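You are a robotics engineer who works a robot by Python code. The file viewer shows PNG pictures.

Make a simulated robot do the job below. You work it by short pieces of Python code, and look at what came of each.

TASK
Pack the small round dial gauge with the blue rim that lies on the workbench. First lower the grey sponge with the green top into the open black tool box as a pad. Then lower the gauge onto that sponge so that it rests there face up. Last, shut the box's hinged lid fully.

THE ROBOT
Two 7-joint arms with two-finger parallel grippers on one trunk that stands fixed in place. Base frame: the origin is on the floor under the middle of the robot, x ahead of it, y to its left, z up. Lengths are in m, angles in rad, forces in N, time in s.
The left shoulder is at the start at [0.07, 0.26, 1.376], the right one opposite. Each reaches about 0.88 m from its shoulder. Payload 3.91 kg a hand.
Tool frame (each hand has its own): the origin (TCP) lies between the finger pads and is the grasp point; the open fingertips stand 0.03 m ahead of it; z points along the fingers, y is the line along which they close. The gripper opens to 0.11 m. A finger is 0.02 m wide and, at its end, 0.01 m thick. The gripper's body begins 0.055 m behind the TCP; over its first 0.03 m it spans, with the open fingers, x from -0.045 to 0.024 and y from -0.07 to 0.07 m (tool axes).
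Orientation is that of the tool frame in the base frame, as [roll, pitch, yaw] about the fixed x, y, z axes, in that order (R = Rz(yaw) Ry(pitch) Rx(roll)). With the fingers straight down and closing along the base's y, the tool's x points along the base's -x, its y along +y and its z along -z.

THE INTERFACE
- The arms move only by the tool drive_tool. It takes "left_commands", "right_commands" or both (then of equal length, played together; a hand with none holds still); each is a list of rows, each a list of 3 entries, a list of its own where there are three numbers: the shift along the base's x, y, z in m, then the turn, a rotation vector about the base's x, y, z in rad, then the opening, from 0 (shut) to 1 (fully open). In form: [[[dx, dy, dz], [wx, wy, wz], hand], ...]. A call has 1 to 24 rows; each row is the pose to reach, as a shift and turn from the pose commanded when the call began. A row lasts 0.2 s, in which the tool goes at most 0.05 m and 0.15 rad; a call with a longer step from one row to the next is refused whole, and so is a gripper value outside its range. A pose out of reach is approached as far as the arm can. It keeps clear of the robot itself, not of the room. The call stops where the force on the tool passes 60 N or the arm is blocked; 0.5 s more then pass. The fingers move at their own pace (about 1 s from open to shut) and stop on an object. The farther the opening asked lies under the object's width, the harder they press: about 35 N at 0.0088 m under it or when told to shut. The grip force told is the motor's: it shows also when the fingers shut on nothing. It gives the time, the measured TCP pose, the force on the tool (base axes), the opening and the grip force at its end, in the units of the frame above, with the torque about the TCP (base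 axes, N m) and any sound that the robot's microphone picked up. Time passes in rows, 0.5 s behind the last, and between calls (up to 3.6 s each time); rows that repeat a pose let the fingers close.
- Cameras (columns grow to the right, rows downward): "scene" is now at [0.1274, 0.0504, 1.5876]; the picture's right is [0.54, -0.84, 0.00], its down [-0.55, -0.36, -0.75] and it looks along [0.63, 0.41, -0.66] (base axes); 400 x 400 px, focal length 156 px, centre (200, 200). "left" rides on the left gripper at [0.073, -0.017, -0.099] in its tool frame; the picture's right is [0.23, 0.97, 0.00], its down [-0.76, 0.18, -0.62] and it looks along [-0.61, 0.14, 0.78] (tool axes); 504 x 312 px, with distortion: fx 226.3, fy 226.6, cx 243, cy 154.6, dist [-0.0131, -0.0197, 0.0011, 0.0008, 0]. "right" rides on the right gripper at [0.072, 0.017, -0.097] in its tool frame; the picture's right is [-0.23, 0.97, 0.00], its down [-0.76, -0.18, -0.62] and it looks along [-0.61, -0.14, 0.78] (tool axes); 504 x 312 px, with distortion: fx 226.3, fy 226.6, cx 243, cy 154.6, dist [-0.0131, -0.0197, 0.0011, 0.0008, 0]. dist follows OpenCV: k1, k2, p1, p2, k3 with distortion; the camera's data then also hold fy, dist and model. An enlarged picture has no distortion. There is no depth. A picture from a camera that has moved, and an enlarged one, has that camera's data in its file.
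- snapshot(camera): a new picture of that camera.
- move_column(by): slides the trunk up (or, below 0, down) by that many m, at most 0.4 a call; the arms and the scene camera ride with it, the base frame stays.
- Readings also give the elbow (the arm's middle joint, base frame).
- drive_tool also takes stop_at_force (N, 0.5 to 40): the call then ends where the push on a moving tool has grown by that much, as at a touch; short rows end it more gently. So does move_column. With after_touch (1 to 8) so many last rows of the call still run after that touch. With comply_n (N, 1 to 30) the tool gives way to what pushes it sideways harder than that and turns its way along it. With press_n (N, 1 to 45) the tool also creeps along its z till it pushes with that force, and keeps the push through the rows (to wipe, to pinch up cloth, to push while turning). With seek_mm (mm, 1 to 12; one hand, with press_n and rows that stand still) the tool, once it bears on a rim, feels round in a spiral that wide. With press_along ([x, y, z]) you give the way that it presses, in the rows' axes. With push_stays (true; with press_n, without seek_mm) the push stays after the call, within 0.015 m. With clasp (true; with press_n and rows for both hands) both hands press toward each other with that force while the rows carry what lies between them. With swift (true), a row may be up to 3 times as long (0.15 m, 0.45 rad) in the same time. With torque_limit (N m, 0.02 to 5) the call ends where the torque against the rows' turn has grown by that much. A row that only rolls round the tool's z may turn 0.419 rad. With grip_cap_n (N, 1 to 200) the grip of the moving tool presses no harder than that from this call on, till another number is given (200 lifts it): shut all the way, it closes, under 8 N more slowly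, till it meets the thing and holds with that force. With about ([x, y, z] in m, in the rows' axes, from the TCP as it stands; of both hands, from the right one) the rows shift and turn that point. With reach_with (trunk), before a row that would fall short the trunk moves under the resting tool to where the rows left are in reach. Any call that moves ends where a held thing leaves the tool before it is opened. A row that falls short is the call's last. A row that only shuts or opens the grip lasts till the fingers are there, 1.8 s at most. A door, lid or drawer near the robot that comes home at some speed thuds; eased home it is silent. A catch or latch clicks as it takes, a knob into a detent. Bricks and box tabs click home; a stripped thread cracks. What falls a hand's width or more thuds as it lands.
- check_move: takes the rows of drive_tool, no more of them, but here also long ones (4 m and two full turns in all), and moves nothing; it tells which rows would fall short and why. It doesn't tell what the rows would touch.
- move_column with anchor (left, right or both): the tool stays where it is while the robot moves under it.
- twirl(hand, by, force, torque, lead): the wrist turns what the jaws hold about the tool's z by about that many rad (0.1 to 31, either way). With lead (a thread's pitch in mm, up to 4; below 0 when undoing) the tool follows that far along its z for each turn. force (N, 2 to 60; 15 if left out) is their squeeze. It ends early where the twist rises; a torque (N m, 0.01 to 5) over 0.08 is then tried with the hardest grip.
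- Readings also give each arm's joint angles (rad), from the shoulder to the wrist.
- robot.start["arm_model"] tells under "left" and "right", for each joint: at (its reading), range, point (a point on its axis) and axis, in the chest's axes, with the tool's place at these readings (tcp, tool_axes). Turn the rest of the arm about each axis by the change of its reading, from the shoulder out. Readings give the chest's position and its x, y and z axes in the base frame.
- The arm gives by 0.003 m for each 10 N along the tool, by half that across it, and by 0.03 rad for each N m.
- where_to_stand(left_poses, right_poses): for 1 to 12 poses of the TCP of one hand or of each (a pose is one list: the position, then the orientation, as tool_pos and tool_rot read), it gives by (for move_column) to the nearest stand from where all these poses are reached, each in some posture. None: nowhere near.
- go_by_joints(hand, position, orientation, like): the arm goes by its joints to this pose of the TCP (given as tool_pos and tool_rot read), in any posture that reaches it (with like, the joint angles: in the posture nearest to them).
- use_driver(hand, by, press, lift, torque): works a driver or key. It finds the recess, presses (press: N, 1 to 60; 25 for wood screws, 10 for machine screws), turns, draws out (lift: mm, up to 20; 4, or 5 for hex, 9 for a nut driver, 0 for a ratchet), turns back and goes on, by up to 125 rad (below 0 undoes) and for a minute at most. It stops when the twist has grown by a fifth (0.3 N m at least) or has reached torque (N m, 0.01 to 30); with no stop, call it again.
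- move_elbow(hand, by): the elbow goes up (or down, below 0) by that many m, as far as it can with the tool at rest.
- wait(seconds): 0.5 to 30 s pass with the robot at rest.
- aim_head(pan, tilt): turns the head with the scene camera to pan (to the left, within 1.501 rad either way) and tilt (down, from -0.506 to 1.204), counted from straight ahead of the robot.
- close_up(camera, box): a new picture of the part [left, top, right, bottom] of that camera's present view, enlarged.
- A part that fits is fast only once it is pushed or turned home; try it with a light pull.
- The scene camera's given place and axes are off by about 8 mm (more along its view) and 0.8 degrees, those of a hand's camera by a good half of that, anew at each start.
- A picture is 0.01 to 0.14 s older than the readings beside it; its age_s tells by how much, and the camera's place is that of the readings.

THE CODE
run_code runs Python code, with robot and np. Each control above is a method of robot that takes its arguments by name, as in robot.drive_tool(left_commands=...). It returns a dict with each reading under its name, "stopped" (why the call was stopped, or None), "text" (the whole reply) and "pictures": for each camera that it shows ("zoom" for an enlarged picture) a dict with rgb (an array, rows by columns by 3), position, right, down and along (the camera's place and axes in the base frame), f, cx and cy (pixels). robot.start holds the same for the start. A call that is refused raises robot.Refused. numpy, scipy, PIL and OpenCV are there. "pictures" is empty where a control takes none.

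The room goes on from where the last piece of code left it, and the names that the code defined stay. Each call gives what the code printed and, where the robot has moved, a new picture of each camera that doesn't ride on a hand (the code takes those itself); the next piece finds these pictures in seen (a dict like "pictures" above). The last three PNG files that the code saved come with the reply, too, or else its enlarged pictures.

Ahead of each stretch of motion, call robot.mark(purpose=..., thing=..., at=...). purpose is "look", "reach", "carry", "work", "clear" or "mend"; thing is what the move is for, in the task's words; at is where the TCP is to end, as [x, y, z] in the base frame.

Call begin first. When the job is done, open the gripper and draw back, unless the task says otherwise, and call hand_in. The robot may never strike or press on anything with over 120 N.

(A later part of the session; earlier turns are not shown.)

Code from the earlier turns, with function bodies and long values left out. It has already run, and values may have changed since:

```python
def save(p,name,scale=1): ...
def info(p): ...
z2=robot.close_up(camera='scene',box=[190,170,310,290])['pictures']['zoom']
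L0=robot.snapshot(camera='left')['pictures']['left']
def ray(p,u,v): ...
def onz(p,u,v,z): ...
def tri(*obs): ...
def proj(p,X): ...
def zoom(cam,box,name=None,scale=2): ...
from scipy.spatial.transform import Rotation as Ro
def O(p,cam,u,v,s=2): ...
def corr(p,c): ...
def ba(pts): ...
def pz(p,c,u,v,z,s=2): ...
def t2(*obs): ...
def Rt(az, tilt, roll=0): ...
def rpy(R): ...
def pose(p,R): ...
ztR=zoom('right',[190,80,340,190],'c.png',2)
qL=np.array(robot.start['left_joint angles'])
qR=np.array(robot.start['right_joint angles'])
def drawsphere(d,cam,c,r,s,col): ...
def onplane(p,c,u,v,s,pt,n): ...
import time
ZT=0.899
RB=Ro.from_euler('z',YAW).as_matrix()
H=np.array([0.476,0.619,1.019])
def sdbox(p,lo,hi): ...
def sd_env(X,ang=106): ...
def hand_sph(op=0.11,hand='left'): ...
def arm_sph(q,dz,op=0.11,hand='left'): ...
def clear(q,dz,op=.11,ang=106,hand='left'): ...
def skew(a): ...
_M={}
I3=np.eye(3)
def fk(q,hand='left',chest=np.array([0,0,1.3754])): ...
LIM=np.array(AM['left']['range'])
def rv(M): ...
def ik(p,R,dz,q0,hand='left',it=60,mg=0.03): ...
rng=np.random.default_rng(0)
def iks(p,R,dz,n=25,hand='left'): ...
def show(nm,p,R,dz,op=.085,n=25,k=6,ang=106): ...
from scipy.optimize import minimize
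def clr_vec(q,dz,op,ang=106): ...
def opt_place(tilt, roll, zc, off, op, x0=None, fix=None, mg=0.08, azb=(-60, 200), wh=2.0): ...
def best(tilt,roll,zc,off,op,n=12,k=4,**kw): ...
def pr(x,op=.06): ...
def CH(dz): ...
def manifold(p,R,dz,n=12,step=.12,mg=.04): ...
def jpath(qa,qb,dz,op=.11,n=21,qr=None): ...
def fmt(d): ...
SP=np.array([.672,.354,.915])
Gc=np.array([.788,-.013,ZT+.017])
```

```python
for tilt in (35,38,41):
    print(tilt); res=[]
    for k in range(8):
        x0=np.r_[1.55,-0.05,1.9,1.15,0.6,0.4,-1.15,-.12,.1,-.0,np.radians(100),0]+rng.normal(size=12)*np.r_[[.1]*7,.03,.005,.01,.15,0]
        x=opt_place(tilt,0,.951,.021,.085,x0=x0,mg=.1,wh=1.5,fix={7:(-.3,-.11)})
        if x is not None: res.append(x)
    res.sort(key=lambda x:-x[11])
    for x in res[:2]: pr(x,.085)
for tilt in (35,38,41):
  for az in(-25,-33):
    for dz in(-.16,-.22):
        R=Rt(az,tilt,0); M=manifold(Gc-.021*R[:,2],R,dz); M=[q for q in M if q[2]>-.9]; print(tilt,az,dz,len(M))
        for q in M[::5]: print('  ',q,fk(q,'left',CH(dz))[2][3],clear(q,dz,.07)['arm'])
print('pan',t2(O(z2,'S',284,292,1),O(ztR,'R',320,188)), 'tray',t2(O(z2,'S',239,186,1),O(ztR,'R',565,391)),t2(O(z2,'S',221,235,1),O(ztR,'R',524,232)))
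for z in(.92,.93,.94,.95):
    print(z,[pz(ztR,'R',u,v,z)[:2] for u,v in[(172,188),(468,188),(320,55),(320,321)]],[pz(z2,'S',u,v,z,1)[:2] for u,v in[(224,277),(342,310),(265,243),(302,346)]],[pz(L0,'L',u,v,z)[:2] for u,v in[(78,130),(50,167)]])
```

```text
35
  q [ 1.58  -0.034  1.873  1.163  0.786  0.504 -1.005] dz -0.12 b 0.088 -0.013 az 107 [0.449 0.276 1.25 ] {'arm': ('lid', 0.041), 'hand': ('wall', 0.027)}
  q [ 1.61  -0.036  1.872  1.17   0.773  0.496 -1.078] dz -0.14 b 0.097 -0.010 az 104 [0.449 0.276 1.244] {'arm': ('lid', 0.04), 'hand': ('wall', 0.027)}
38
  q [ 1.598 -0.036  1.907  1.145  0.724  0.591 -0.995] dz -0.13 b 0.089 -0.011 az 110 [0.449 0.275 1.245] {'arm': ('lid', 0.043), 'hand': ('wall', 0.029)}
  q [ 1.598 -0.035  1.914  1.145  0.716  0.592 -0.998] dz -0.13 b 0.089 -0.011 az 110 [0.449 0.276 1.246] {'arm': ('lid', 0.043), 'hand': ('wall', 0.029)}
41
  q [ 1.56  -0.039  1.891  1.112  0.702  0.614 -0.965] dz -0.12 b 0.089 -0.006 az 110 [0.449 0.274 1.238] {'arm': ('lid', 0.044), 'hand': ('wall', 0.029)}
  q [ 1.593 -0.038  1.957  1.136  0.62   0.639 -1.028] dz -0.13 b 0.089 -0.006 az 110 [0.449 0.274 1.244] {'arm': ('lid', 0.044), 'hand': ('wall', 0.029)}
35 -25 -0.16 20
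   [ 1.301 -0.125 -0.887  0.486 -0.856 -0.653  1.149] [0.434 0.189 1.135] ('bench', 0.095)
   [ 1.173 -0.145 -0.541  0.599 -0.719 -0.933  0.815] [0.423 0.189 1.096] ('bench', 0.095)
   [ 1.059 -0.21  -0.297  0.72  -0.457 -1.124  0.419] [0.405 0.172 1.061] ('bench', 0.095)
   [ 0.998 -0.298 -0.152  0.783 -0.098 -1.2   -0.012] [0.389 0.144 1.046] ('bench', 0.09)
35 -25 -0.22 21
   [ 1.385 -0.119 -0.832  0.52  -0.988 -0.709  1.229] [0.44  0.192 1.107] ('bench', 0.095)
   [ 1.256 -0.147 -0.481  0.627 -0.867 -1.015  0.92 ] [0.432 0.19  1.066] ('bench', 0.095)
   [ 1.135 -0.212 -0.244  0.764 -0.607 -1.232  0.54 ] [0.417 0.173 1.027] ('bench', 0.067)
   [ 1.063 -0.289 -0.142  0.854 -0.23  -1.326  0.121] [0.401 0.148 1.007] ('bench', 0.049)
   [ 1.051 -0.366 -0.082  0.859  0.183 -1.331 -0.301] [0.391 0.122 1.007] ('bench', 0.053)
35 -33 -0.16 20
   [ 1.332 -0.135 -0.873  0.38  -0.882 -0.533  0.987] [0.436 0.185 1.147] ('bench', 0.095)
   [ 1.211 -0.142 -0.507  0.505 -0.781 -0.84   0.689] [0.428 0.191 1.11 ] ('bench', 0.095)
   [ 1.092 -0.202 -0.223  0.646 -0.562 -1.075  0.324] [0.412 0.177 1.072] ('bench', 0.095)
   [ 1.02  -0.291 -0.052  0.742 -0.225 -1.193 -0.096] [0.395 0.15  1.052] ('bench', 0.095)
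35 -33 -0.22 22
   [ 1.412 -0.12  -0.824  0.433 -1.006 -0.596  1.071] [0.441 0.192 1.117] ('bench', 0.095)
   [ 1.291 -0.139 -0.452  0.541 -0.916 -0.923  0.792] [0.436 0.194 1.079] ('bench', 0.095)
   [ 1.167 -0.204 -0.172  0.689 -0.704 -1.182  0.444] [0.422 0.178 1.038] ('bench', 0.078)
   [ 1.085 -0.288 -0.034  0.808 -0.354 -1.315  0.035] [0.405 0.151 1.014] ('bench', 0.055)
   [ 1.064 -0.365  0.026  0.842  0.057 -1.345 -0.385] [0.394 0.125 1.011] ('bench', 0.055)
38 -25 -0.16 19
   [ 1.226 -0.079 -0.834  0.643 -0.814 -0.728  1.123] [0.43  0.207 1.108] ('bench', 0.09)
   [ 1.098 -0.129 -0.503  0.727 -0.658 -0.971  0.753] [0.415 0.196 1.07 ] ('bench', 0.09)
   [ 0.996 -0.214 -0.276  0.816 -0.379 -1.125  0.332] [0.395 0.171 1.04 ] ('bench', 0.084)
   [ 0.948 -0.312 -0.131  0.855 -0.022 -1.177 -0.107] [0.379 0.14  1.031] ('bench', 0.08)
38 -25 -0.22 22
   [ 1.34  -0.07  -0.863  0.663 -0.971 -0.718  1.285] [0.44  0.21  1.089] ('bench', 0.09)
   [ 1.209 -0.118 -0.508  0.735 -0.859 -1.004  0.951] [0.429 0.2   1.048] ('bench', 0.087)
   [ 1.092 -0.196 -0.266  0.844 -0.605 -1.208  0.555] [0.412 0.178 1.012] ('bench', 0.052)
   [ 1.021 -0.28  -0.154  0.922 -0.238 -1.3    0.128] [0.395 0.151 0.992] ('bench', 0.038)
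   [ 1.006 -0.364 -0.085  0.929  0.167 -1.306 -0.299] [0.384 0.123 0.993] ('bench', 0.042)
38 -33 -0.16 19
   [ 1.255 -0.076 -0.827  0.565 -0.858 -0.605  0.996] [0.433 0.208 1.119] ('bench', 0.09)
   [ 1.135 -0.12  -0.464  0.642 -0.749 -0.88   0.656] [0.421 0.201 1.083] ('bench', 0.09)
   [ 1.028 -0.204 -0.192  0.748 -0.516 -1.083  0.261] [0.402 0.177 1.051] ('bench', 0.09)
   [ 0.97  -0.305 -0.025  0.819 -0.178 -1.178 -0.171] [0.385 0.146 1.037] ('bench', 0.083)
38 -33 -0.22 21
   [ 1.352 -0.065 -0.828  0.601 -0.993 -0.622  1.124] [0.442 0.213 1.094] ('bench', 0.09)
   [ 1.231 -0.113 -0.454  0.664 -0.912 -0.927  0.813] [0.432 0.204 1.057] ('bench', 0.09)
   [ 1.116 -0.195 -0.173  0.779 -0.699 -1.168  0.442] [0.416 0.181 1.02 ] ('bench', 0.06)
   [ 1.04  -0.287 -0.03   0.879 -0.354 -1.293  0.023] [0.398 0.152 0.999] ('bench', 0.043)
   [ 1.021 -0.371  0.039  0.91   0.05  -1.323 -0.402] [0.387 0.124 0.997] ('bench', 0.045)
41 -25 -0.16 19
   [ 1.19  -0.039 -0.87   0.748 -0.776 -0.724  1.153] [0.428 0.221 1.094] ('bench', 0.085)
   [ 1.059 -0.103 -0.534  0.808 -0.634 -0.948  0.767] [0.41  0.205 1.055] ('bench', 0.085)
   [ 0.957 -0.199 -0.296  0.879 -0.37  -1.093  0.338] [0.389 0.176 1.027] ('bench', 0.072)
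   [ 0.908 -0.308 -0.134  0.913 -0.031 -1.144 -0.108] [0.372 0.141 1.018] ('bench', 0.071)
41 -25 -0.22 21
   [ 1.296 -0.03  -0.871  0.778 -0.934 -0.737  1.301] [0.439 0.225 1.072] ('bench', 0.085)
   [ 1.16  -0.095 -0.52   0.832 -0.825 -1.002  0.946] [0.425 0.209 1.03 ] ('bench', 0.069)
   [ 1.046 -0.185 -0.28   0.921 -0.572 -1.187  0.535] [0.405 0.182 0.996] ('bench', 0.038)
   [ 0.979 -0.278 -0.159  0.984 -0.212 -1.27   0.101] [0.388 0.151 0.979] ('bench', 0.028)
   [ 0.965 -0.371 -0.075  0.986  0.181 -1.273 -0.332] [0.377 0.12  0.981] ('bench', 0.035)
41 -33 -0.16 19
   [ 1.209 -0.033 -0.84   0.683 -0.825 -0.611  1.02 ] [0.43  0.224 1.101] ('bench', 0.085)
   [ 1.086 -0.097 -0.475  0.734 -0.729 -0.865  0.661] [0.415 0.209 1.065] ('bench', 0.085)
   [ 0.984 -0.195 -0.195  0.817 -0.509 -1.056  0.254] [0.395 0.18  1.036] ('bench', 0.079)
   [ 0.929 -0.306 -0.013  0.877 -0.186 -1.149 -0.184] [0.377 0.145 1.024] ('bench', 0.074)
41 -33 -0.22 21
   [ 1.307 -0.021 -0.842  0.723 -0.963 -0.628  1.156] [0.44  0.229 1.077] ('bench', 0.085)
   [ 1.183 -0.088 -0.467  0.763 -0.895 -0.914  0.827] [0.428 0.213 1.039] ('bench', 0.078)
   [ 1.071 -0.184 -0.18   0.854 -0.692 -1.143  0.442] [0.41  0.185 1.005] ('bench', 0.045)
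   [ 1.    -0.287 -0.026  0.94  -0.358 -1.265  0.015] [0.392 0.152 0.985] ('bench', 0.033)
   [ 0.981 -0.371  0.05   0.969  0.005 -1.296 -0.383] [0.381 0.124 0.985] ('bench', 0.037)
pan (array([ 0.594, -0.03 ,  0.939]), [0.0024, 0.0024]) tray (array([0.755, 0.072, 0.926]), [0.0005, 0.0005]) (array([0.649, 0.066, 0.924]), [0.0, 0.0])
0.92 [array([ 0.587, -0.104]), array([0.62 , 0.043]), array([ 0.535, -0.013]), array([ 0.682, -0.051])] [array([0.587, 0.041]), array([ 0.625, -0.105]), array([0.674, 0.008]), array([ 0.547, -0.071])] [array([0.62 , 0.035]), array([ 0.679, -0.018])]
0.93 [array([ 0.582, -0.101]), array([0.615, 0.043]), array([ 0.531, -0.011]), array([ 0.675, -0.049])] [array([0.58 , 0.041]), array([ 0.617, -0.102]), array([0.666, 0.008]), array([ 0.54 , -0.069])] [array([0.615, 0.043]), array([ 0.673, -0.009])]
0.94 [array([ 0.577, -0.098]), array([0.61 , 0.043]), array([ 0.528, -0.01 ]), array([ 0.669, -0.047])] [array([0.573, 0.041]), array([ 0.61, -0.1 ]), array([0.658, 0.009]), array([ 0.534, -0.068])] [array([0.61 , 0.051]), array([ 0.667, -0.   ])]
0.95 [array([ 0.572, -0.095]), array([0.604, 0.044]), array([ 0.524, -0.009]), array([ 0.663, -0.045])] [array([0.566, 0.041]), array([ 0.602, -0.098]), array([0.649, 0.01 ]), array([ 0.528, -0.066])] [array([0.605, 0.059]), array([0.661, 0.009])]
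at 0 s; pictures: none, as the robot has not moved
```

```python
TILT=37
def ikq3(p,R,dz,q0,q3):
    q=np.array(q0,float)
    for k in range(15):
        q[2]=q3; q,e=ik(p,R,dz,q)
    return q,e
PL=H+RB@[.090,-.011,0]; PL[2]=.951
R2=Rt(109,TILT); R3=Rt(-30,TILT); R1=Rt(0,TILT)
q2,e=ikq3(PL-.021*R2[:,2],R2,-.125,[1.59,-0.036,1.9,1.15,0.74,0.56,-1.0],1.9); print(PL,q2,e,clear(q2,-.125,.085),clear(q2,-.155,.085))
q3,e=ikq3(Gc-.021*R3[:,2],R3,-.18,[1.25,-0.11,-0.6,0.6,-0.85,-0.8,0.85],-.5); print(q3,e,clear(q3,-.18,.07))
def selfc(q,qr):
    A,S=arm_sph(q,0,.11); X=np.r_[A,S]; B,T=arm_sph(qr,0,.11,'right'); Y=np.r_[B,T]
    d=(np.linalg.norm(X[:,None,:3]-Y[None,:,:3],axis=2)-X[:,None,3]-Y[None,:,3]).min()
    X=X[5:]; b=min((np.linalg.norm(X[:,:3]-[.05,0,1.62],axis=1)-.14-X[:,3]).min(),(sdbox(X[:,:3],[-.12,-.16,.8],[.19,.16,1.46])-X[:,3]).min())
    return d,b
def selfpath(qa,qb,qr): return np.min([selfc(qa+(qb-qa)*t,qr) for t in np.linspace(0,1,15)],0)
print('2->3',fmt(jpath(q2,q3,.04,.085)),selfpath(q2,q3,qR))
for t1 in (25,37):
  R1=Rt(0,t1)
  for dz in(0,-.06):
    M=manifold(SP-.018*R1[:,2],R1,dz); M=[q for q in M if q[2]>-.5]; print(t1,dz)
    for q in M[::3]: print('  ',q,clear(q,dz,.085)['arm'],fmt(jpath(q,q2,.04,.07)),selfpath(q,q2,qR))
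```

```text
]
   [ 0.683 -0.158  0.46   1.185  0.837 -1.235 -1.229] ('wall', 0.029) dev=0.095 sink=0.0 L=0.43 ca=0.051 ch=-0.009 tilt=(25, 49) [0.091 0.043]
   [ 0.766 -0.216  0.627  1.15   0.963 -1.125 -1.476] ('wall', 0.029) dev=0.079 sink=0.0 L=0.38 ca=0.05 ch=-0.008 tilt=(25, 43) [0.089 0.049]
   [ 0.864 -0.268  0.84   1.13   1.024 -0.989 -1.695] ('wall', 0.029) dev=0.065 sink=0.0 L=0.35 ca=0.05 ch=-0.008 tilt=(25, 39) [0.085 0.058]
   [ 0.972 -0.305  1.08   1.127  1.034 -0.843 -1.888] ('wall', 0.029) dev=0.054 sink=0.0 L=0.34 ca=0.05 ch=-0.008 tilt=(25, 37) [0.079 0.07 ]
   [ 1.085 -0.323  1.332  1.137  1.005 -0.697 -2.063] ('wall', 0.029) dev=0.044 sink=0.0 L=0.33 ca=0.051 ch=-0.009 tilt=(25, 37) [0.07  0.082]
   [ 1.201 -0.32   1.588  1.155  0.947 -0.559 -2.228] ('wall', 0.029) dev=0.036 sink=0.0 L=0.32 ca=0.051 ch=-0.009 tilt=(24, 37) [0.061 0.094]
   [ 1.314 -0.293  1.844  1.178  0.864 -0.431 -2.391] ('wall', 0.029) dev=0.03 sink=0.0 L=0.32 ca=0.052 ch=-0.008 tilt=(22, 37) [0.05  0.106]
   [ 1.419 -0.242  2.096  1.204  0.758 -0.317 -2.556] ('wall', 0.029) dev=0.026 sink=0.0 L=0.31 ca=0.052 ch=-0.008 tilt=(20, 37) [0.043 0.117]
   [ 1.511 -0.169  2.342  1.23   0.63  -0.22  -2.725] ('wall', 0.029) dev=0.025 sink=0.0 L=0.31 ca=0.051 ch=-0.008 tilt=(19, 37) [0.05  0.129]
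25 -0.06
   [ 0.827  0.539 -0.489  1.213 -1.29  -0.899  1.551] ('lid', -0.068) dev=0.486 sink=0.0 L=1.43 ca=-0.049 ch=0.026 tilt=(25, 126) [0.091 0.153]
   [ 0.757  0.444 -0.238  1.199 -1.329 -1.065  1.4  ] ('lid', -0.057) dev=0.429 sink=0.0 L=1.28 ca=-0.057 ch=0.026 tilt=(25, 118) [0.091 0.153]
   [ 0.707  0.34  -0.004  1.2   -1.324 -1.232  1.219] ('lid', -0.044) dev=0.375 sink=0.0 L=1.14 ca=-0.043 ch=0.026 tilt=(25, 110) [0.091 0.153]
   [ 0.669  0.239  0.187  1.23  -1.241 -1.376  0.995] ('lid', -0.034) dev=0.326 sink=0.0 L=1.01 ca=-0.031 ch=0.026 tilt=(25, 102) [0.091 0.13 ]
   [ 0.635  0.159  0.298  1.283 -1.067 -1.467  0.739] ('lid', -0.021) dev=0.284 sink=0.0 L=0.91 ca=-0.021 ch=0.026 tilt=(25, 95) [0.091 0.109]
   [ 0.605  0.105  0.335  1.338 -0.835 -1.513  0.486] ('lid', -0.011) dev=0.251 sink=0.0 L=0.83 ca=-0.014 ch=0.026 tilt=(25, 89) [0.091 0.093]
   [ 0.581  0.07   0.327  1.381 -0.577 -1.535  0.243] ('lid', 0.003) dev=0.224 sink=0.0 L=0.77 ca=-0.008 ch=0.02 tilt=(25, 84) [0.091 0.081]
   [ 0.565  0.048  0.294  1.408 -0.308 -1.544  0.01 ] ('lid', 0.019) dev=0.2 sink=0.0 L=0.72 ca=-0.001 ch=0.016 tilt=(25, 78) [0.091 0.073]
   [ 0.561  0.033  0.249  1.419 -0.034 -1.548 -0.217] ('wall', 0.029) dev=0.179 sink=0.0 L=0.68 ca=0.006 ch=0.013 tilt=(25, 73) [0.091 0.067]
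   [ 0.569  0.021  0.203  1.413  0.241 -1.546 -0.445] ('wall', 0.029) dev=0.161 sink=0.0 L=0.63 ca=0.015 ch=0.011 tilt=(25, 68) [0.091 0.064]
   [ 0.59   0.009  0.165  1.389  0.512 -1.538 -0.676] ('wall', 0.029) dev=0.143 sink=0.0 L=0.59 ca=0.026 ch=0.01 tilt=(25, 63) [0.091 0.063]
   [ 0.624 -0.009  0.147  1.35   0.773 -1.52  -0.916] ('wall', 0.029) dev=0.125 sink=0.0 L=0.54 ca=0.036 ch=0.007 tilt=(25, 57) [0.091 0.063]
   [ 0.672 -0.038  0.168  1.297  1.014 -1.482 -1.167] ('wall', 0.029) dev=0.105 sink=0.0 L=0.48 ca=0.049 ch=0.004 tilt=(25, 51) [0.091 0.063]
   [ 0.735 -0.088  0.257  1.241  1.206 -1.403 -1.424] ('wall', 0.029) dev=0.085 sink=0.0 L=0.41 ca=0.064 ch=-0.001 tilt=(25, 45) [0.091 0.064]
   [ 0.811 -0.158  0.431  1.205  1.312 -1.271 -1.659] ('wall', 0.029) dev=0.067 sink=0.0 L=0.36 ca=0.079 ch=-0.003 tilt=(25, 40) [0.09  0.065]
   [ 0.899 -0.231  0.658  1.197  1.333 -1.107 -1.85 ] ('wall', 0.029) dev=0.054 sink=0.0 L=0.32 ca=0.091 ch=-0.001 tilt=(25, 37) [0.086 0.069]
   [ 1.    -0.292  0.905  1.208  1.302 -0.938 -2.008] ('wall', 0.029) dev=0.044 sink=0.0 L=0.31 ca=0.1 ch=0.002 tilt=(25, 37) [0.078 0.077]
   [ 1.112 -0.333  1.159  1.23   1.24  -0.776 -2.149] ('wall', 0.029) dev=0.037 sink=0.0 L=0.3 ca=0.099 ch=-0.005 tilt=(24, 37) [0.065 0.086]
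   [ 1.231 -0.351  1.417  1.257  1.157 -0.626 -2.283] ('wall', 0.029) dev=0.031 sink=0.0 L=0.29 ca=0.1 ch=-0.008 tilt=(23, 37) [0.049 0.095]
   [ 1.354 -0.343  1.675  1.286  1.056 -0.488 -2.416] ('wall', 0.029) dev=0.027 sink=0.0 L=0.29 ca=0.1 ch=-0.004 tilt=(22, 37) [0.027 0.104]
   [ 1.474 -0.309  1.929  1.316  0.935 -0.364 -2.552] ('wall', 0.029) dev=0.023 sink=0.0 L=0.29 ca=0.101 ch=-0.004 tilt=(20, 37) [0.014 0.113]
   [ 1.583 -0.249  2.177  1.346  0.796 -0.257 -2.695] ('wall', 0.029) dev=0.022 sink=0.0 L=0.29 ca=0.101 ch=-0.005 tilt=(19, 37) [0.019 0.121]
   [ 1.677 -0.165  2.417  1.373  0.638 -0.168 -2.844] ('wall', 0.029) dev=0.024 sink=0.0 L=0.29 ca=0.099 ch=-0.004 tilt=(18, 37) [0.042 0.13 ]
37 0
   [ 0.555  0.558 -0.478  1.34  -0.699 -0.845  1.149] ('lid', -0.057) dev=0.399 sink=0.0 L=1.31 ca=-0.07 ch=0.01 tilt=(37, 116) [0.091 0.153]
   [ 0.48   0.448 -0.25   1.343 -0.682 -0.937  0.924] ('lid', -0.046) dev=0.339 sink=0.0 L=1.16 ca=-0.064 ch=0.01 tilt=(37, 108) [0.091 0.153]
   [ 0.433  0.328 -0.052  1.352 -0.623 -1.023  0.675] ('lid', -0.031) dev=0.283 sink=0.0 L=1.02 ca=-0.057 ch=0.004 tilt=(37, 100) [0.091 0.134]
   [ 0.41   0.209  0.109  1.367 -0.516 -1.094  0.408] ('lid', -0.018) dev=0.233 sink=0.0 L=0.89 ca=-0.043 ch=-0.002 tilt=(37, 92) [0.091 0.104]
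   [ 0.406  0.099  0.235  1.382 -0.368 -1.144  0.131] ('lid', 0.0) dev=0.189 sink=0.0 L=0.78 ca=-0.028 ch=-0.006 tilt=(37, 85) [0.091 0.074]
   [ 0.42   0.001  0.334  1.393 -0.193 -1.173 -0.148] ('lid', 0.02) dev=0.152 sink=0.0 L=0.68 ca=-0.013 ch=-0.009 tilt=(37, 78) [0.091 0.048]
   [ 0.449 -0.088  0.422  1.398 -0.004 -1.183 -0.427] ('wall', 0.022) dev=0.127 sink=0.0 L=0.59 ca=0.004 ch=-0.009 tilt=(37, 71) [0.091 0.025]
   [ 0.496 -0.168  0.514  1.394  0.184 -1.174 -0.704] ('wall', 0.022) dev=0.108 sink=0.0 L=0.52 ca=0.021 ch=-0.009 tilt=(37, 64) [0.091 0.01 ]
   [ 0.561 -0.242  0.625  1.383  0.358 -1.147 -0.979] ('wall', 0.022) dev=0.093 sink=0.0 L=0.45 ca=0.035 ch=-0.009 tilt=(37, 58) [0.09  0.004]
   [ 0.647 -0.308  0.769  1.368  0.504 -1.1   -1.249] ('wall', 0.022) dev=0.08 sink=0.0 L=0.4 ca=0.034 ch=-0.01 tilt=(37, 51) [0.087 0.011]
   [ 0.754 -0.363  0.949  1.354  0.611 -1.034 -1.506] ('wall', 0.022) dev=0.069 sink=0.0 L=0.36 ca=0.033 ch=-0.013 tilt=(37, 46) [0.082 0.026]
37 -0.06
   [ 0.626  0.586 -0.42   1.447 -0.965 -0.922  1.357] ('lid', -0.065) dev=0.438 sink=0.0 L=1.35 ca=-0.073 ch=0.026 tilt=(37, 122) [0.091 0.153]
   [ 0.552  0.467 -0.184  1.445 -0.978 -1.035  1.156] ('lid', -0.056) dev=0.377 sink=0.0 L=1.2 ca=-0.068 ch=0.026 tilt=(37, 114) [0.091 0.153]
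   [ 0.504  0.34   0.02   1.452 -0.938 -1.145  0.923] ('lid', -0.044) dev=0.319 sink=0.0 L=1.05 ca=-0.058 ch=0.026 tilt=(37, 106) [0.091 0.142]
   [ 0.477  0.222  0.175  1.472 -0.829 -1.235  0.661] ('lid', -0.031) dev=0.268 sink=0.0 L=0.93 ca=-0.047 ch=0.026 tilt=(37, 98) [0.091 0.112]
   [ 0.463  0.123  0.275  1.497 -0.658 -1.297  0.387] ('lid', -0.018) dev=0.225 sink=0.0 L=0.82 ca=-0.035 ch=0.024 tilt=(37, 91) [0.091 0.085]
   [ 0.458  0.044  0.329  1.519 -0.445 -1.333  0.117] ('lid', 0.001) dev=0.19 sink=0.0 L=0.74 ca=-0.022 ch=0.018 tilt=(37, 84) [0.091 0.063]
   [ 0.463 -0.019  0.355  1.533 -0.211 -1.351 -0.147] ('lid', 0.021) dev=0.16 sink=0.0 L=0.67 ca=-0.01 ch=0.013 tilt=(37, 78) [0.091 0.045]
   [ 0.479 -0.073  0.37   1.538  0.03  -1.355 -0.407] ('wall', 0.022) dev=0.133 sink=0.0 L=0.6 ca=0.003 ch=0.01 tilt=(37, 72) [0.091 0.032]
   [ 0.507 -0.122  0.389  1.531  0.271 -1.348 -0.667] ('wall', 0.022) dev=0.112 sink=0.0 L=0.54 ca=0.017 ch=0.006 tilt=(37, 66) [0.091 0.022]
   [ 0.55  -0.173  0.427  1.514  0.5   -1.326 -0.932] ('wall', 0.022) dev=0.094 sink=0.0 L=0.48 ca=0.031 ch=0.001 tilt=(37, 60) [0.091 0.016]
   [ 0.613 -0.228  0.502  1.491  0.704 -1.285 -1.202] ('wall', 0.022) dev=0.077 sink=0.0 L=0.41 ca=0.045 ch=-0.004 tilt=(37, 53) [0.09  0.017]
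   [ 0.698 -0.291  0.631  1.467  0.86  -1.218 -1.469] ('wall', 0.022) dev=0.064 sink=0.0 L=0.36 ca=0.06 ch=-0.006 tilt=(37, 47) [0.087 0.024]
   [ 0.806 -0.353  0.816  1.45   0.951 -1.126 -1.716] ('wall', 0.022) dev=0.055 sink=0.0 L=0.33 ca=0.065 ch=-0.003 tilt=(37, 41) [0.081 0.038]
at 0 s; pictures: none, as the robot has not moved
```

```python
print(PL,q2,clear(q2,-.125,.085),clear(q2,-.155,.085)); print(q3,clear(q3,-.18,.07))
print('2->3',fmt(jpath(q2,q3,.04,.085)),selfpath(q2,q3,qR))
for v in(-.3,-.15):
    qq,e=ikq3(Gc-.021*R3[:,2],R3,-.18,q3,v); print(qq,e,clear(qq,-.18,.07),fmt(jpath(q2,qq,.04,.085)),selfpath(q2,qq,qR))
R1=Rt(0,35)
for dz in(-.10,-.14):
    M=manifold(SP-.018*R1[:,2],R1,dz); M=[q for q in M if q[4]>0.2 and q[2]<1]; print(dz)
    for q in M[::3]: print('  ',q,clear(q,dz,.085)['arm'],fmt(jpath(q,q2,.04,.07)),selfpath(q,q2,qR))
```

```text
[0.566 0.612 0.951] [ 1.588 -0.03   1.9    1.136  0.744  0.568 -0.991] {'arm': ('lid', 0.042), 'hand': ('wall', 0.029)} {'arm': ('lid', 0.035), 'hand': ('bench', 0.009)}
[ 1.177 -0.121 -0.5    0.65  -0.799 -0.915  0.783] {'arm': ('bench', 0.092), 'hand': ('bench', 0.004)}
2->3 dev=0.48 sink=0.0 L=1.37 ca=0.109 ch=0.062 tilt=(37, 111) [0.07 0.11]
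[ 1.097 -0.17  -0.307  0.726 -0.654 -1.07   0.526] 0.0 {'arm': ('bench', 0.092), 'hand': ('bench', 0.004)} dev=0.427 sink=0.0 L=1.25 ca=0.109 ch=0.062 tilt=(37, 102) [0.074 0.098]
[ 1.041 -0.221 -0.188  0.788 -0.484 -1.162  0.289] 0.0 {'arm': ('bench', 0.077), 'hand': ('bench', 0.004)} dev=0.384 sink=0.0 L=1.16 ca=0.109 ch=0.062 tilt=(37, 95) [0.074 0.086]
-0.1
   [ 0.528 -0.04   0.285  1.591  0.203 -1.498 -0.489] ('wall', 0.023) dev=0.143 sink=0.0 L=0.6 ca=0.01 ch=0.038 tilt=(35, 70) [0.091 0.045]
   [ 0.548 -0.053  0.249  1.575  0.472 -1.492 -0.723] ('wall', 0.023) dev=0.124 sink=0.0 L=0.56 ca=0.019 ch=0.038 tilt=(35, 65) [0.091 0.043]
   [ 0.581 -0.071  0.232  1.548  0.733 -1.478 -0.965] ('wall', 0.023) dev=0.105 sink=0.0 L=0.51 ca=0.03 ch=0.038 tilt=(35, 59) [0.091 0.043]
   [ 0.628 -0.099  0.249  1.51   0.975 -1.449 -1.22 ] ('wall', 0.023) dev=0.085 sink=0.0 L=0.46 ca=0.043 ch=0.038 tilt=(35, 53) [0.091 0.044]
   [ 0.692 -0.148  0.327  1.47   1.173 -1.39  -1.486] ('wall', 0.023) dev=0.065 sink=0.0 L=0.39 ca=0.057 ch=0.034 tilt=(35, 46) [0.091 0.045]
   [ 0.776 -0.223  0.489  1.444  1.285 -1.286 -1.737] ('wall', 0.023) dev=0.049 sink=0.0 L=0.34 ca=0.073 ch=0.029 tilt=(35, 40) [0.089 0.049]
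   [ 0.879 -0.304  0.711  1.439  1.302 -1.152 -1.944] ('wall', 0.023) dev=0.041 sink=0.0 L=0.3 ca=0.08 ch=0.024 tilt=(34, 37) [0.082 0.057]
   [ 1.    -0.371  0.958  1.449  1.262 -1.015 -2.113] ('wall', 0.023) dev=0.039 sink=0.0 L=0.29 ca=0.081 ch=0.021 tilt=(31, 37) [0.069 0.068]
-0.14
   [ 1.106 -0.371  0.997  1.482  1.428 -0.955 -2.302] ('wall', 0.023) dev=0.031 sink=0.013 L=0.28 ca=0.09 ch=0.045 tilt=(27, 37) [0.059 0.082]
   [ 0.671  0.042  0.01   1.524  1.253 -1.615 -1.266] ('wall', 0.023) dev=0.108 sink=0.0 L=0.51 ca=0.041 ch=0.068 tilt=(35, 52) [0.091 0.079]
   [ 0.628  0.036  0.049  1.574  0.987 -1.613 -1.037] ('wall', 0.023) dev=0.125 sink=0.0 L=0.55 ca=0.032 ch=0.065 tilt=(35, 58) [0.091 0.073]
   [ 0.596  0.023  0.107  1.613  0.712 -1.609 -0.818] ('wall', 0.023) dev=0.14 sink=0.0 L=0.58 ca=0.025 ch=0.064 tilt=(35, 63) [0.091 0.067]
   [ 0.574  0.008  0.177  1.638  0.431 -1.606 -0.607] ('wall', 0.023) dev=0.154 sink=0.0 L=0.61 ca=0.016 ch=0.064 tilt=(35, 68) [0.091 0.061]
at 0 s; pictures: none, as the robot has not moved
```

```python
R1=Rt(0,35); P1=SP-.018*R1[:,2]
q1,e=ik(P1+[0,0,.10],R1,0,[0.628,-0.099,0.249,1.51,0.975,-1.449,-1.22]); print(q1,e)
def seg(qa,qb,n=13):
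    Q=[qa+(qb-qa)*t for t in np.linspace(0,1,n)]; F=[fk(q) for q in Q]; Pp=np.array([f[0] for f in F])
    a,b=Pp[0],Pp[-1]; u=(b-a); t=np.clip((Pp-a)@u/(u@u+1e-9),0,1); dev=np.linalg.norm(Pp-a-np.outer(t,u),axis=1).max()
    c=min(min(x.min() for x in clr_vec(q,0,.11)) for q in Q[1:-1]+[qb]*(qb is not q1))
    s=np.min([selfc(q,qR) for q in Q[::2]],0)
    rot=sum(np.linalg.norm(rv(F[i+1][1]@F[i][1].T)) for i in range(n-1))
    return dev,min(a[2],b[2])-Pp[:,2].min(),np.linalg.norm(np.diff(Pp,axis=0),axis=1).sum(),c,s[0],s[1],rot
def cost(qv):
    J=0
    for k,(a,b) in enumerate(((qL,qv),(qv,q1))):
        dev,sink,L,c,s0_,s1_,rot=seg(a,b)
        J+=L+.1*rot+.03*np.linalg.norm(b-a)+20*(max(0,dev-.17)+max(0,sink-.03)+max(0,(.07,.045)[k]-c)+max(0,.05-s0_)+max(0,.03-s1_))
    return J+20*np.maximum(0,np.maximum(LIM[:,0]+.1-qv,qv-LIM[:,1]+.1)).sum()
t0=time.time(); sols=[]
for x0 in ([1.0,.2,0,1.7,0,-1.5,0],[1.3,.6,-.8,1.6,-.8,-.8,1.],[.3,.9,-.3,2.,-.3,-.8,.8],[.2,.3,0,2.1,0,-1.2,0]):
    s=minimize(cost,x0,method='Nelder-Mead',options={'maxfev':450,'initial_simplex':np.r_[[x0],x0+.3*np.eye(7)]})
    sols.append(s.x); p,R,ps,_=fk(s.x)
    print(round(s.fun,2),s.x,p,R[:,2],'\n   ',np.array(seg(qL,s.x)),np.array(seg(s.x,q1)),time.time()-t0)
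```

```text
[ 0.628 -0.099  0.249  1.51   0.975 -1.449 -1.22 ] 0.0
2.1 [ 1.686  0.374 -0.106  2.215 -0.401 -1.907 -0.138] [0.414 0.366 1.769] [0.794 0.43  0.43 ] 
    [0.17  0.    0.612 0.07  0.159 0.169 2.52 ] [0.165 0.    0.87  0.045 0.148 0.044 1.608] 11.37344765663147
2.1 [ 1.689  0.346  0.242  1.471 -0.36  -1.174  0.689] [0.591 0.508 1.824] [0.879 0.26  0.4  ] 
    [0.17  0.    0.606 0.07  0.178 0.199 2.679] [0.136 0.    0.872 0.045 0.147 0.044 1.596] 24.112448930740356
3.03 [ 1.076  1.159 -0.778  2.126  0.01  -1.579  0.811] [0.582 0.515 1.431] [0.771 0.636 0.005] 
    [0.13  0.03  0.348 0.07  0.223 0.255 1.993] [ 0.083  0.     0.5   -0.039  0.206  0.044  1.124] 37.46838927268982
3.08 [ 0.461  0.277  0.2    2.413  0.109 -1.435 -0.186] [0.54  0.425 1.343] [ 0.943  0.325 -0.077] 
    [0.077 0.03  0.325 0.014 0.194 0.127 2.778] [0.062 0.    0.372 0.009 0.194 0.044 0.942] 49.0038685798645
at 0 s; pictures: none, as the robot has not moved
```

```python
def fkv(Q,dz=0,hand='left'):
    Pp,A_,K,K2,at,tcp,TA=_M[hand]; n=len(Q); R=np.tile(I3,(n,1,1)); t=np.zeros((n,3)); ps=np.zeros((n,7,3)); dq=Q-at; s=np.sin(dq); c=1-np.cos(dq)
    for i in range(7):
        ps[:,i]=R@Pp[i]+t; R=R@(I3+s[:,i,None,None]*K[i]+c[:,i,None,None]*K2[i]); t=ps[:,i]-R@Pp[i]
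    return R@tcp+t+CH(dz),R@TA,ps+CH(dz)
HS=np.array([[0,.05,.015,.022],[0,-.05,.015,.022],[0,.05,-.025,.022],[0,-.05,-.025,.022],[-.008,.035,-.075,.04],[-.008,-.035,-.075,.04],[.081,-.019,-.108,.028]])
def sphv(Q,dz=0,hand='left'):
    p,R,ps=fkv(Q,dz,hand); X=[]; r=[]
    for a,b,rr,ts in((2,3,.062,(.4,.7,1)),(3,4,.055,(.2,.4,.6,.8,1)),(4,5,.052,(1,)),(5,6,.05,(1,))):
        for t in ts: X.append(ps[:,a]*(1-t)+ps[:,b]*t); r.append(rr)
    for h in HS: X.append(p+R@h[:3]); r.append(h[3])
    return np.stack(X,1),np.array(r),p,R
def sd_fast(X):
    b=(X-H)@RB; l=b@RLID
    return np.minimum(np.minimum(sdbox(b,[0,-.2,-.12],[.21,.2,0])+.03,sdbox(l,[0,-.2,-.01],[.216,.2,.052])),np.minimum(sdbox(l,[.09,-.085,.05],[.12,.085,.08]),sdbox(X,[.43,-.6,.85],[1.15,1.5,ZT])))
RLID=Ro.from_euler('y',-106,degrees=True).as_matrix()
def segv(QA,QB,dz=0,n=15):
    m=max(len(QA),len(QB)); T=np.linspace(0,1,n)[None,:,None]; Q=(QA[:,None]*(1-T)+QB[:,None]*T).reshape(-1,7)
    X,r,p,R=sphv(Q,dz); Y,ry,_,_=sphv(qR[None],dz,'right'); Y=Y[0][6:]; ry=ry[6:]
    c=(sd_fast(X)-r).reshape(m,-1).min(1)
    s0_=(np.linalg.norm(X[:,:,None]-Y,axis=3)-r[:,None]-ry).reshape(m,-1).min(1)
    Xc=X[:,2:]-[0,0,dz]
    s1_=(np.minimum(np.linalg.norm(Xc-[.05,0,1.62],axis=2)-.14,sdbox(Xc,[-.12,-.16,.8],[.19,.16,1.46]))-r[2:]).reshape(m,-1).min(1)
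    p=p.reshape(m,n,3); R=R.reshape(m,n,3,3); a=p[:,:1]; u=p[:,-1:]-a; t=np.clip(((p-a)*u).sum(2)/((u*u).sum(2)+1e-9),0,1)
    dev=np.linalg.norm(p-a-t[...,None]*u,axis=2).max(1); sink=np.minimum(p[:,0,2],p[:,-1,2])-p[:,:,2].min(1); L=np.linalg.norm(np.diff(p,axis=1),axis=2).sum(1)
    rot=np.arccos(np.clip(((R[:,1:]*R[:,:-1]).sum((2,3))-1)/2,-1,1)).sum(1)
    return np.stack([dev,sink,L,c,s0_,s1_,rot],1)
def costv(V,qa,qb,dz,cm):
    W=[qa[None]]+[V[:,i:i+7] for i in range(0,V.shape[1],7)]+[qb[None]]; J=0; h=lambda x:np.maximum(x,0)
    for a,b in zip(W[:-1],W[1:]):
        dev,sink,L,c,s0_,s1_,rot=segv(a,b,dz).T
        J=J+L+.1*rot+.03*np.linalg.norm(b-a,axis=1)+20*(h(dev-.17)+h(sink-.03)+h(cm-c)+h(.05-s0_)+h(.03-s1_))
    return J
def cem(x0,qa,qb,dz=0,cm=.055,it=40,n=120,sig=.4):
    m=np.array(x0,float); C=np.eye(len(m))*sig**2; lo=np.tile(LIM[:,0]+.1,len(m)//7); hi=np.tile(LIM[:,1]-.1,len(m)//7); bb=(1e9,m)
    for k in range(it):
        V=np.clip(rng.multivariate_normal(m,C,n),lo,hi); J=costv(V,qa,qb,dz,cm); o=np.argsort(J); E=V[o[:n//5]]
        if J[o[0]]<bb[0]: bb=(J[o[0]],V[o[0]])
        C=.5*C+.5*((E-m).T@(E-m)/len(E)); m=E.mean(0)
    return bb
t0=time.time(); sols=[]
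for x0 in ([1.0,.2,0,1.7,0,-1.5,0],[1.3,.6,-.8,1.6,-.8,-.8,1.],[.3,.9,-.3,2.,-.3,-.8,.8],[.2,.3,0,2.1,0,-1.2,0],[.3,1.8,.5,2.2,-.5,0,1]):
    f,x=cem(x0,qL,q1); sols.append(x); p,R,ps,_=fk(x)
    print(round(f,2),x,p,R[:,2],'\n   ',segv(qL[None],x[None])[0],segv(x[None],q1[None])[0],round(time.time()-t0))
```

```text
2.16 [ 1.628  0.337  0.671  1.549 -1.365 -1.892  0.428] [0.568 0.598 1.621] [ 0.845  0.492 -0.21 ] 
    [0.17  0.    0.478 0.055 0.178 0.272 1.991] [0.121 0.    0.704 0.032 0.153 0.082 0.972] 2
2.16 [ 1.629  0.337  0.674  1.548 -1.366 -1.887  0.409] [0.569 0.598 1.621] [ 0.848  0.488 -0.208] 
    [0.17  0.    0.478 0.055 0.178 0.272 1.99 ] [0.121 0.    0.704 0.032 0.153 0.082 0.972] 5
3.05 [ 0.932  1.015 -0.705  2.406  0.365 -1.907  0.483] [0.527 0.428 1.374] [ 0.823  0.516 -0.238] 
    [0.127 0.03  0.35  0.058 0.154 0.196 2.362] [ 0.096  0.     0.451 -0.031  0.154  0.082  0.865] 7
2.48 [ 2.149  0.805 -2.031  2.066  1.366 -1.45   0.184] [0.59  0.333 1.631] [0.861 0.278 0.426] 
    [0.17  0.019 0.6   0.073 0.118 0.228 2.405] [0.124 0.    0.75  0.031 0.05  0.082 1.494] 9
2.16 [ 1.629  0.336  0.685  1.545 -1.366 -1.884  0.429] [0.569 0.599 1.619] [ 0.851  0.482 -0.209] 
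    [0.17  0.    0.479 0.055 0.178 0.272 2.002] [0.12  0.    0.703 0.032 0.153 0.082 0.964] 11
at 0 s; pictures: none, as the robot has not moved
```

```python
t0=time.time()
for nm,pp,qg in(('a',P1+[-.0,-.03,.17],[0.66,0.0,0.15,1.6,0.8,-1.6,-.9]),('b',P1+[-.03,-.05,.2],[0.66,0.0,0.15,1.6,0.2,-1.7,-.3])):
  qh,e=ik(pp,R1,0,qg); print(nm,qh,e,segv(qh[None],qh[None])[0],segv(qL[None],qh[None])[0])
  for x0 in ([1.0,.2,0,1.7,0,-1.5,0],[1.3,.6,-.8,1.6,-.8,-.8,1.],[.3,.9,-.3,2.,-.3,-.8,.8],[.2,.3,0,2.1,0,-1.2,0],[.3,1.8,.5,2.2,-.5,0,1],[-.1,.5,0,2.1,0,-1.,0]):
    f,x=cem(x0,qL,qh,cm=.05); p,R,ps,_=fk(x)
    print(round(f,2),x,p,R[:,2],'\n   ',segv(qL[None],x[None])[0],segv(x[None],qh[None])[0],round(time.time()-t0))
```

```text
a [ 0.629  0.104 -0.109  1.654  0.865 -1.709 -0.752] 0.0 [0.    0.    0.    0.074 0.198 0.124 0.   ] [ 0.256  0.     0.747 -0.079  0.198  0.124  3.471]
1.77 [ 1.818  0.081  0.89   1.786 -1.366 -1.906  0.223] [0.518 0.531 1.699] [0.921 0.384 0.062] 
    [0.17  0.    0.495 0.05  0.116 0.224 2.373] [0.109 0.    0.697 0.05  0.114 0.124 1.113] 2
1.77 [ 1.818  0.081  0.89   1.787 -1.366 -1.907  0.208] [0.518 0.531 1.699] [0.921 0.385 0.062] 
    [0.17  0.    0.495 0.05  0.116 0.224 2.373] [0.11  0.    0.698 0.05  0.114 0.124 1.114] 4
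2.8 [ 0.991  0.989 -0.878  2.413  0.65  -1.819  0.206] [0.543 0.389 1.36 ] [ 0.894  0.358 -0.269] 
    [0.128 0.02  0.378 0.05  0.146 0.192 2.46 ] [ 0.059  0.     0.327 -0.03   0.143  0.124  0.764] 7
2.02 [ 0.608  0.037  0.315  2.413 -0.474 -1.873  0.189] [0.538 0.373 1.301] [ 0.853  0.326 -0.407] 
    [0.119 0.003 0.372 0.005 0.136 0.11  2.425] [0.036 0.    0.255 0.05  0.136 0.11  0.654] 9
3.01 [ 0.71   0.771  0.552  2.321 -1.355 -1.165  1.275] [0.498 0.549 1.474] [0.87  0.452 0.197] 
    [0.074 0.03  0.227 0.05  0.291 0.283 1.992] [ 0.087  0.     0.512 -0.038  0.198  0.124  1.288] 11
2.02 [ 0.608  0.037  0.314  2.413 -0.449 -1.854  0.092] [0.54  0.373 1.304] [ 0.863  0.316 -0.394] 
    [0.118 0.005 0.371 0.005 0.138 0.11  2.442] [0.036 0.    0.257 0.05  0.138 0.11  0.661] 14
b [ 0.565  0.048  0.04   1.86   0.203 -1.821 -0.234] 0.0 [0.    0.    0.    0.077 0.183 0.099 0.   ] [ 0.215  0.     0.623 -0.064  0.183  0.099  2.776]
1.69 [ 1.754  0.145  0.639  1.792 -1.366 -1.907  0.381] [0.517 0.506 1.717] [0.876 0.475 0.082] 
    [0.17  0.    0.506 0.05  0.132 0.235 2.06 ] [0.093 0.    0.667 0.05  0.123 0.099 1.135] 16
1.69 [ 1.753  0.145  0.639  1.797 -1.364 -1.907  0.364] [0.515 0.506 1.718] [0.874 0.478 0.085] 
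    [0.169 0.    0.505 0.05  0.132 0.235 2.065] [0.093 0.    0.668 0.05  0.123 0.099 1.139] 18
2.5 [ 0.72   0.951 -0.452  2.413  0.204 -1.876  0.113] [0.521 0.441 1.35 ] [ 0.806  0.533 -0.257] 
    [0.115 0.017 0.328 0.05  0.165 0.201 2.355] [ 0.034  0.     0.294 -0.019  0.162  0.099  0.908] 20
1.94 [ 0.603  0.064  0.271  2.413 -0.412 -1.897  0.154] [0.538 0.369 1.299] [ 0.849  0.314 -0.424] 
    [0.122 0.002 0.378 0.005 0.134 0.115 2.437] [0.016 0.    0.208 0.05  0.134 0.099 0.59 ] 22
2.74 [ 0.914  1.999 -0.909  2.413 -0.273 -0.796  1.642] [0.433 0.57  1.384] [ 0.928  0.345 -0.141] 
    [0.049 0.024 0.166 0.079 0.301 0.299 1.508] [ 0.14   0.     0.529 -0.029  0.183  0.099  1.453] 25
1.94 [ 0.603  0.064  0.271  2.413 -0.409 -1.897  0.123] [0.537 0.369 1.299] [ 0.849  0.313 -0.425] 
    [0.122 0.002 0.378 0.005 0.134 0.115 2.44 ] [0.016 0.    0.208 0.05  0.134 0.099 0.588] 27
at 0 s; pictures: none, as the robot has not moved
```

```python
t0=time.time()
qh,e=ik(P1+[-.01,-.03,.16],R1,0,[0.6,0.0,0.15,1.65,0.55,-1.6,-.7]); print(qh,segv(qh[None],qh[None])[0])
for x0 in ([.7,1.2,-.4,2.3,0,-1.3,.8, .4,0,0,2.4,0,-1.6,0],[.1,1.0,0.2,2.3,-.5,-.8,.8, .3,0,0,2.4,0,-1.5,0],[1.2,1.2,-.8,2.0,-.6,-.6,1.2, 1.1,0.1,0,2.1,0,-1.8,0],[-.2,.6,0.2,2.3,-.3,-.6,.6, .3,0,0,2.4,0,-1.5,0]):
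    f,x=cem(x0,qL,qh,cm=.06,it=50,n=160,sig=.3); print(round(f,2),round(time.time()-t0))
    W=[qL,x[:7],x[7:],qh]
    for a,b in zip(W[:-1],W[1:]):
        p,R,ps,_=fk(b); print('   ',b,p,R[:,2],segv(a[None],b[None])[0])
```

```text
[ 0.567  0.067 -0.012  1.713  0.6   -1.688 -0.581] [0.    0.    0.    0.078 0.205 0.104 0.   ]
1.8 5
    [ 0.283  1.85   0.076  2.413 -0.917 -0.222  2.526] [0.455 0.439 1.344] [ 0.811 -0.083 -0.58 ] [0.049 0.014 0.151 0.066 0.248 0.263 0.984]
    [ 0.341  0.092  0.003  2.413 -0.443 -1.644  0.644] [0.539 0.262 1.213] [ 0.896  0.099 -0.433] [0.054 0.    0.266 0.023 0.095 0.077 1.1  ]
    [ 0.567  0.067 -0.012  1.713  0.6   -1.688 -0.581] [0.652 0.324 1.09 ] [ 0.574  0.    -0.819] [0.017 0.    0.182 0.076 0.095 0.077 0.548]
1.8 11
    [ 0.296  1.871  0.032  2.413 -0.878 -0.155  2.498] [0.448 0.43  1.335] [ 0.774 -0.132 -0.62 ] [0.048 0.01  0.155 0.061 0.243 0.259 0.93 ]
    [ 0.337  0.087  0.014  2.413 -0.489 -1.639  0.634] [0.539 0.262 1.211] [ 0.897  0.103 -0.43 ] [0.058 0.    0.263 0.023 0.096 0.076 1.159]
    [ 0.567  0.067 -0.012  1.713  0.6   -1.688 -0.581] [0.652 0.324 1.09 ] [ 0.574  0.    -0.819] [0.017 0.    0.181 0.075 0.096 0.076 0.538]
1.6 16
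    [ 1.442  1.11  -1.387  2.194  0.724 -1.774  0.364] [0.578 0.461 1.404] [ 0.797  0.585 -0.153] [0.154 0.029 0.395 0.06  0.177 0.251 2.27 ]
    [ 1.459  0.18  -0.941  0.953  1.366 -1.906 -0.647] [0.762 0.311 1.37 ] [ 0.594  0.423 -0.685] [0.064 0.    0.279 0.06  0.114 0.232 0.643]
    [ 0.567  0.067 -0.012  1.713  0.6   -1.688 -0.581] [0.652 0.324 1.09 ] [ 0.574  0.    -0.819] [0.065 0.    0.334 0.06  0.114 0.104 0.542]
1.8 22
    [ 0.313  1.92   0.02   2.413 -0.85  -0.199  2.442] [0.452 0.439 1.354] [ 0.811 -0.082 -0.58 ] [0.045 0.015 0.143 0.072 0.247 0.262 0.984]
    [ 0.331  0.085  0.002  2.413 -0.364 -1.651  0.57 ] [0.538 0.265 1.209] [ 0.888  0.091 -0.45 ] [0.059 0.    0.278 0.023 0.099 0.074 1.196]
    [ 0.567  0.067 -0.012  1.713  0.6   -1.688 -0.581] [0.652 0.324 1.09 ] [ 0.574  0.    -0.819] [0.015 0.    0.179 0.076 0.099 0.074 0.53 ]
at 0 s; pictures: none, as the robot has not moved
```

```python
def costv(V,qa,qb,dz,cm):
    W=[qa[None]]+[V[:,i:i+7] for i in range(0,V.shape[1],7)]+[qb[None]]; J=0; h=lambda x:np.maximum(x,0)
    for a,b in zip(W[:-1],W[1:]):
        dev,sink,L,c,s0_,s1_,rot=segv(a,b,dz).T
        J=J+L+.1*rot+.03*np.linalg.norm(b-a,axis=1)+40*(h(dev-.18)+h(sink-.03)+h(cm-c)+h(.05-s0_)+h(.03-s1_))
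    return J+5*h(np.maximum(np.tile(LIM[:,0],V.shape[1]//7)+.2-V,V-np.tile(LIM[:,1],V.shape[1]//7)+.2)).sum(1)
for cm in(.045,.06):
    f,qv=cem([1.754,0.145,0.639,1.792,-1.2,-1.8,0.381],qL,qh,cm=cm,sig=.2); p,R,ps,_=fk(qv)
    print(round(f,2),qv,p,R[:,2],'\n   ',segv(qL[None],qv[None])[0],segv(qv[None],qh[None])[0]); print(fmt(jpath(qL,qv,0)),'|',fmt(jpath(qv,qh,0)))
for t in np.linspace(0,1,9):
    q=qL+(qv-qL)*t; p,R,ps,_=fk(q); print(p,ps[3],R[:,2],R[:,0],clear(q,0))
for t in np.linspace(0,1,9):
    q=qv+(qh-qv)*t; p,R,ps,_=fk(q); print(p,ps[3],R[:,2],R[:,0],clear(q,0))
```

```text
1.71 [ 1.702  0.151  0.653  1.691 -1.264 -1.806  0.327] [0.566 0.498 1.698] [0.937 0.349 0.024] 
    [0.18  0.    0.518 0.045 0.133 0.239 2.068] [0.095 0.    0.676 0.045 0.127 0.104 1.043]
dev=0.18 sink=0.0 L=0.52 ca=0.046 ch=0.129 tilt=(0, 97) | dev=0.096 sink=0.0 L=0.68 ca=0.046 ch=0.058 tilt=(35, 91)
1.93 [ 1.936 -0.012  0.882  1.818 -1.266 -1.807  0.13 ] [0.485 0.479 1.777] [0.923 0.261 0.284] 
    [0.176 0.    0.553 0.06  0.091 0.203 2.504] [0.125 0.    0.78  0.06  0.088 0.104 1.288]
dev=0.177 sink=0.0 L=0.55 ca=0.061 ch=0.129 tilt=(0, 112) | dev=0.125 sink=0.0 L=0.78 ca=0.06 ch=0.058 tilt=(35, 107)
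[0.413 0.509 1.39 ] [0.156 0.495 1.661] [-0.001  0.001 -1.   ] [-1.    -0.001  0.001] {'arm': ('lid', 0.245), 'hand': ('lid', 0.129)}
[0.44  0.558 1.427] [0.084 0.572 1.591] [ 0.459 -0.019 -0.888] [-0.867  0.209 -0.453] {'arm': ('lid', 0.271), 'hand': ('lid', 0.161)}
[0.463 0.597 1.48 ] [0.06  0.622 1.49 ] [ 0.814 -0.005 -0.58 ] [-0.546  0.333 -0.769] {'arm': ('lid', 0.287), 'hand': ('lid', 0.211)}
[0.474 0.631 1.54 ] [0.094 0.639 1.39 ] [ 0.98   0.068 -0.187] [-0.198  0.388 -0.9  ] {'arm': ('lid', 0.265), 'hand': ('lid', 0.236)}
[0.473 0.657 1.594] [0.175 0.621 1.323] [0.97  0.195 0.149] [ 0.062  0.392 -0.918] {'arm': ('lid', 0.162), 'hand': ('lid', 0.246)}
[0.474 0.666 1.636] [0.277 0.571 1.308] [0.882 0.333 0.334] [ 0.215  0.346 -0.913] {'arm': ('lid', 0.073), 'hand': ('lid', 0.268)}
[0.483 0.645 1.674] [0.369 0.492 1.349] [0.828 0.42  0.371] [ 0.282  0.26  -0.923] {'arm': ('lid', 0.07), 'hand': ('lid', 0.303)}
[0.494 0.583 1.72 ] [0.421 0.391 1.432] [0.854 0.4   0.334] [ 0.281  0.187 -0.941] {'arm': ('lid', 0.149), 'hand': ('lid', 0.353)}
[0.485 0.479 1.777] [0.417 0.279 1.529] [0.923 0.261 0.284] [ 0.234  0.209 -0.95 ] {'arm': ('lid', 0.249), 'hand': ('lid', 0.415)}
[0.485 0.479 1.777] [0.417 0.279 1.529] [0.923 0.261 0.284] [ 0.234  0.209 -0.95 ] {'arm': ('lid', 0.249), 'hand': ('lid', 0.415)}
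[0.542 0.462 1.728] [0.437 0.28  1.47 ] [0.966 0.214 0.142] [ 0.102  0.188 -0.977] {'arm': ('lid', 0.213), 'hand': ('lid', 0.379)}
[0.595 0.444 1.667] [0.448 0.282 1.409] [ 0.986  0.169 -0.008] [-0.036  0.167 -0.985] {'arm': ('lid', 0.167), 'hand': ('lid', 0.339)}
[0.642 0.425 1.593] [0.448 0.282 1.346] [ 0.979  0.128 -0.161] [-0.178  0.143 -0.973] {'arm': ('lid', 0.121), 'hand': ('lid', 0.296)}
[0.678 0.405 1.507] [0.438 0.283 1.284] [ 0.946  0.091 -0.312] [-0.321  0.118 -0.94 ] {'arm': ('lid', 0.085), 'hand': ('lid', 0.247)}
[0.7   0.385 1.411] [0.417 0.284 1.223] [ 0.887  0.059 -0.458] [-0.461  0.09  -0.883] {'arm': ('lid', 0.07), 'hand': ('lid', 0.198)}
[0.705 0.364 1.307] [0.387 0.284 1.167] [ 0.804  0.033 -0.593] [-0.594  0.061 -0.802] {'arm': ('lid', 0.06), 'hand': ('lid', 0.155)}
[0.689 0.344 1.198] [0.347 0.284 1.117] [ 0.699  0.013 -0.715] [-0.715  0.031 -0.698] {'arm': ('lid', 0.065), 'hand': ('lid', 0.129)}
[0.652 0.324 1.09 ] [0.299 0.285 1.074] [ 0.574  0.    -0.819] [-0.819 -0.    -0.574] {'arm': ('lid', 0.078), 'hand': ('wall', 0.058)}
at 0 s; pictures: none, as the robot has not moved
```

```python
qv=np.array([1.82,0.07,0.77,1.755,-1.265,-1.806,0.23]); print(fmt(jpath(qL,qv,0)),'|',fmt(jpath(qv,qh,0)))
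last=robot.start
def upd(r,verbose=True):
    global last,qL,qR,DZ,pos,Rc
    last=r; qL=np.array(r['left_joint angles']); qR=np.array(r['right_joint angles']); DZ=r['chest position'][2]-1.3754
    pos=np.array(r['left_tool_pos']); Rc=Ro.from_euler('xyz',r['left_tool_rot']).as_matrix()
    if verbose: print('t',r['clock'],'stopped',r['stopped'],'pos',pos.round(4).tolist(),'z',Rc[:,2],'y',Rc[:,1],'\n  q',qL,'dz %.4f'%DZ,'F',r['left_force'],'T',r['left_ft_torque'],'w',r['left_grip_width'],r['left_grasp_force'])
def gj(q,p=None,R=None):
    pp,RR,_,_=fk(q,'left',CH(DZ)); p=pp if p is None else p; R=RR if R is None else R
    r=robot.go_by_joints(hand='left',position=[float(x) for x in p],orientation=[float(x) for x in rpy(R)],like=[float(x) for x in q]); upd(r); return r
upd(last)
robot.mark(purpose='reach',thing='grey sponge with the green top',at=[float(x) for x in P1])
r=gj(qv); print(r['text'])
```

```text
dev=0.177 sink=0.0 L=0.53 ca=0.054 ch=0.129 tilt=(0, 105) | dev=0.111 sink=0.0 L=0.73 ca=0.054 ch=0.058 tilt=(35, 99)
t 0.0 stopped None pos [0.4126, 0.509, 1.3894] z [-0.    -0.001 -1.   ] y [ 0.002  1.    -0.001] 
  q [-0.192  2.459  0.164  1.749 -1.241  0.824  2.063] dz 0.0000 F [0.9, -0.5, 0.3] T [-0.01, -0.04, 0.01] w 0.11 0.0
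t 2.3 stopped None pos [0.5252, 0.4904, 1.7423] z [0.939 0.304 0.16 ] y [-0.33   0.928  0.175] 
  q [ 0.084  2.318  0.515  1.813 -0.731 -0.468  2.293] dz -0.0003 F [0.2, 0.4, 0.3] T [0.0, 0.02, 0.0] w 0.11 0.1
clock: 2.3
left_tool_pos: [0.5252, 0.4904, 1.7423]
left_tool_rot: [0.83, 1.332, 1.157]
left_force: [0.2, 0.4, 0.3]
left_ft_torque: [0.0, 0.02, 0.0]
left_grip_width: 0.11
left_grasp_force: 0.1
left_joint angles: [0.084, 2.318, 0.515, 1.813, -0.731, -0.468, 2.293]
left_elbow: [0.076, 0.5268, 1.6461]
right_tool_pos: [0.3837, 0.0528, 1.4017]
right_tool_rot: [3.141, -0.001, 3.139]
right_force: [0.2, 1.0, 0.4]
right_ft_torque: [0.01, -0.01, -0.04]
right_grip_width: 0.1101
right_grasp_force: 0.1
right_joint angles: [2.578, -0.098, -1.859, 1.679, -0.99, 0.948, -2.789]
right_elbow: [0.2778, -0.1921, 1.6906]
trunk travel left (down, up): [-0.886, 0.054]
chest position: [-0.0001, -0.0001, 1.3751]
chest axes: [[1.0, 0.0, -0.0003], [0.0, 1.0, -0.0001], [0.0003, 0.0001, 1.0]]
head pan, tilt: [0.576, 0.721]
at 2 s; pictures: scene
```

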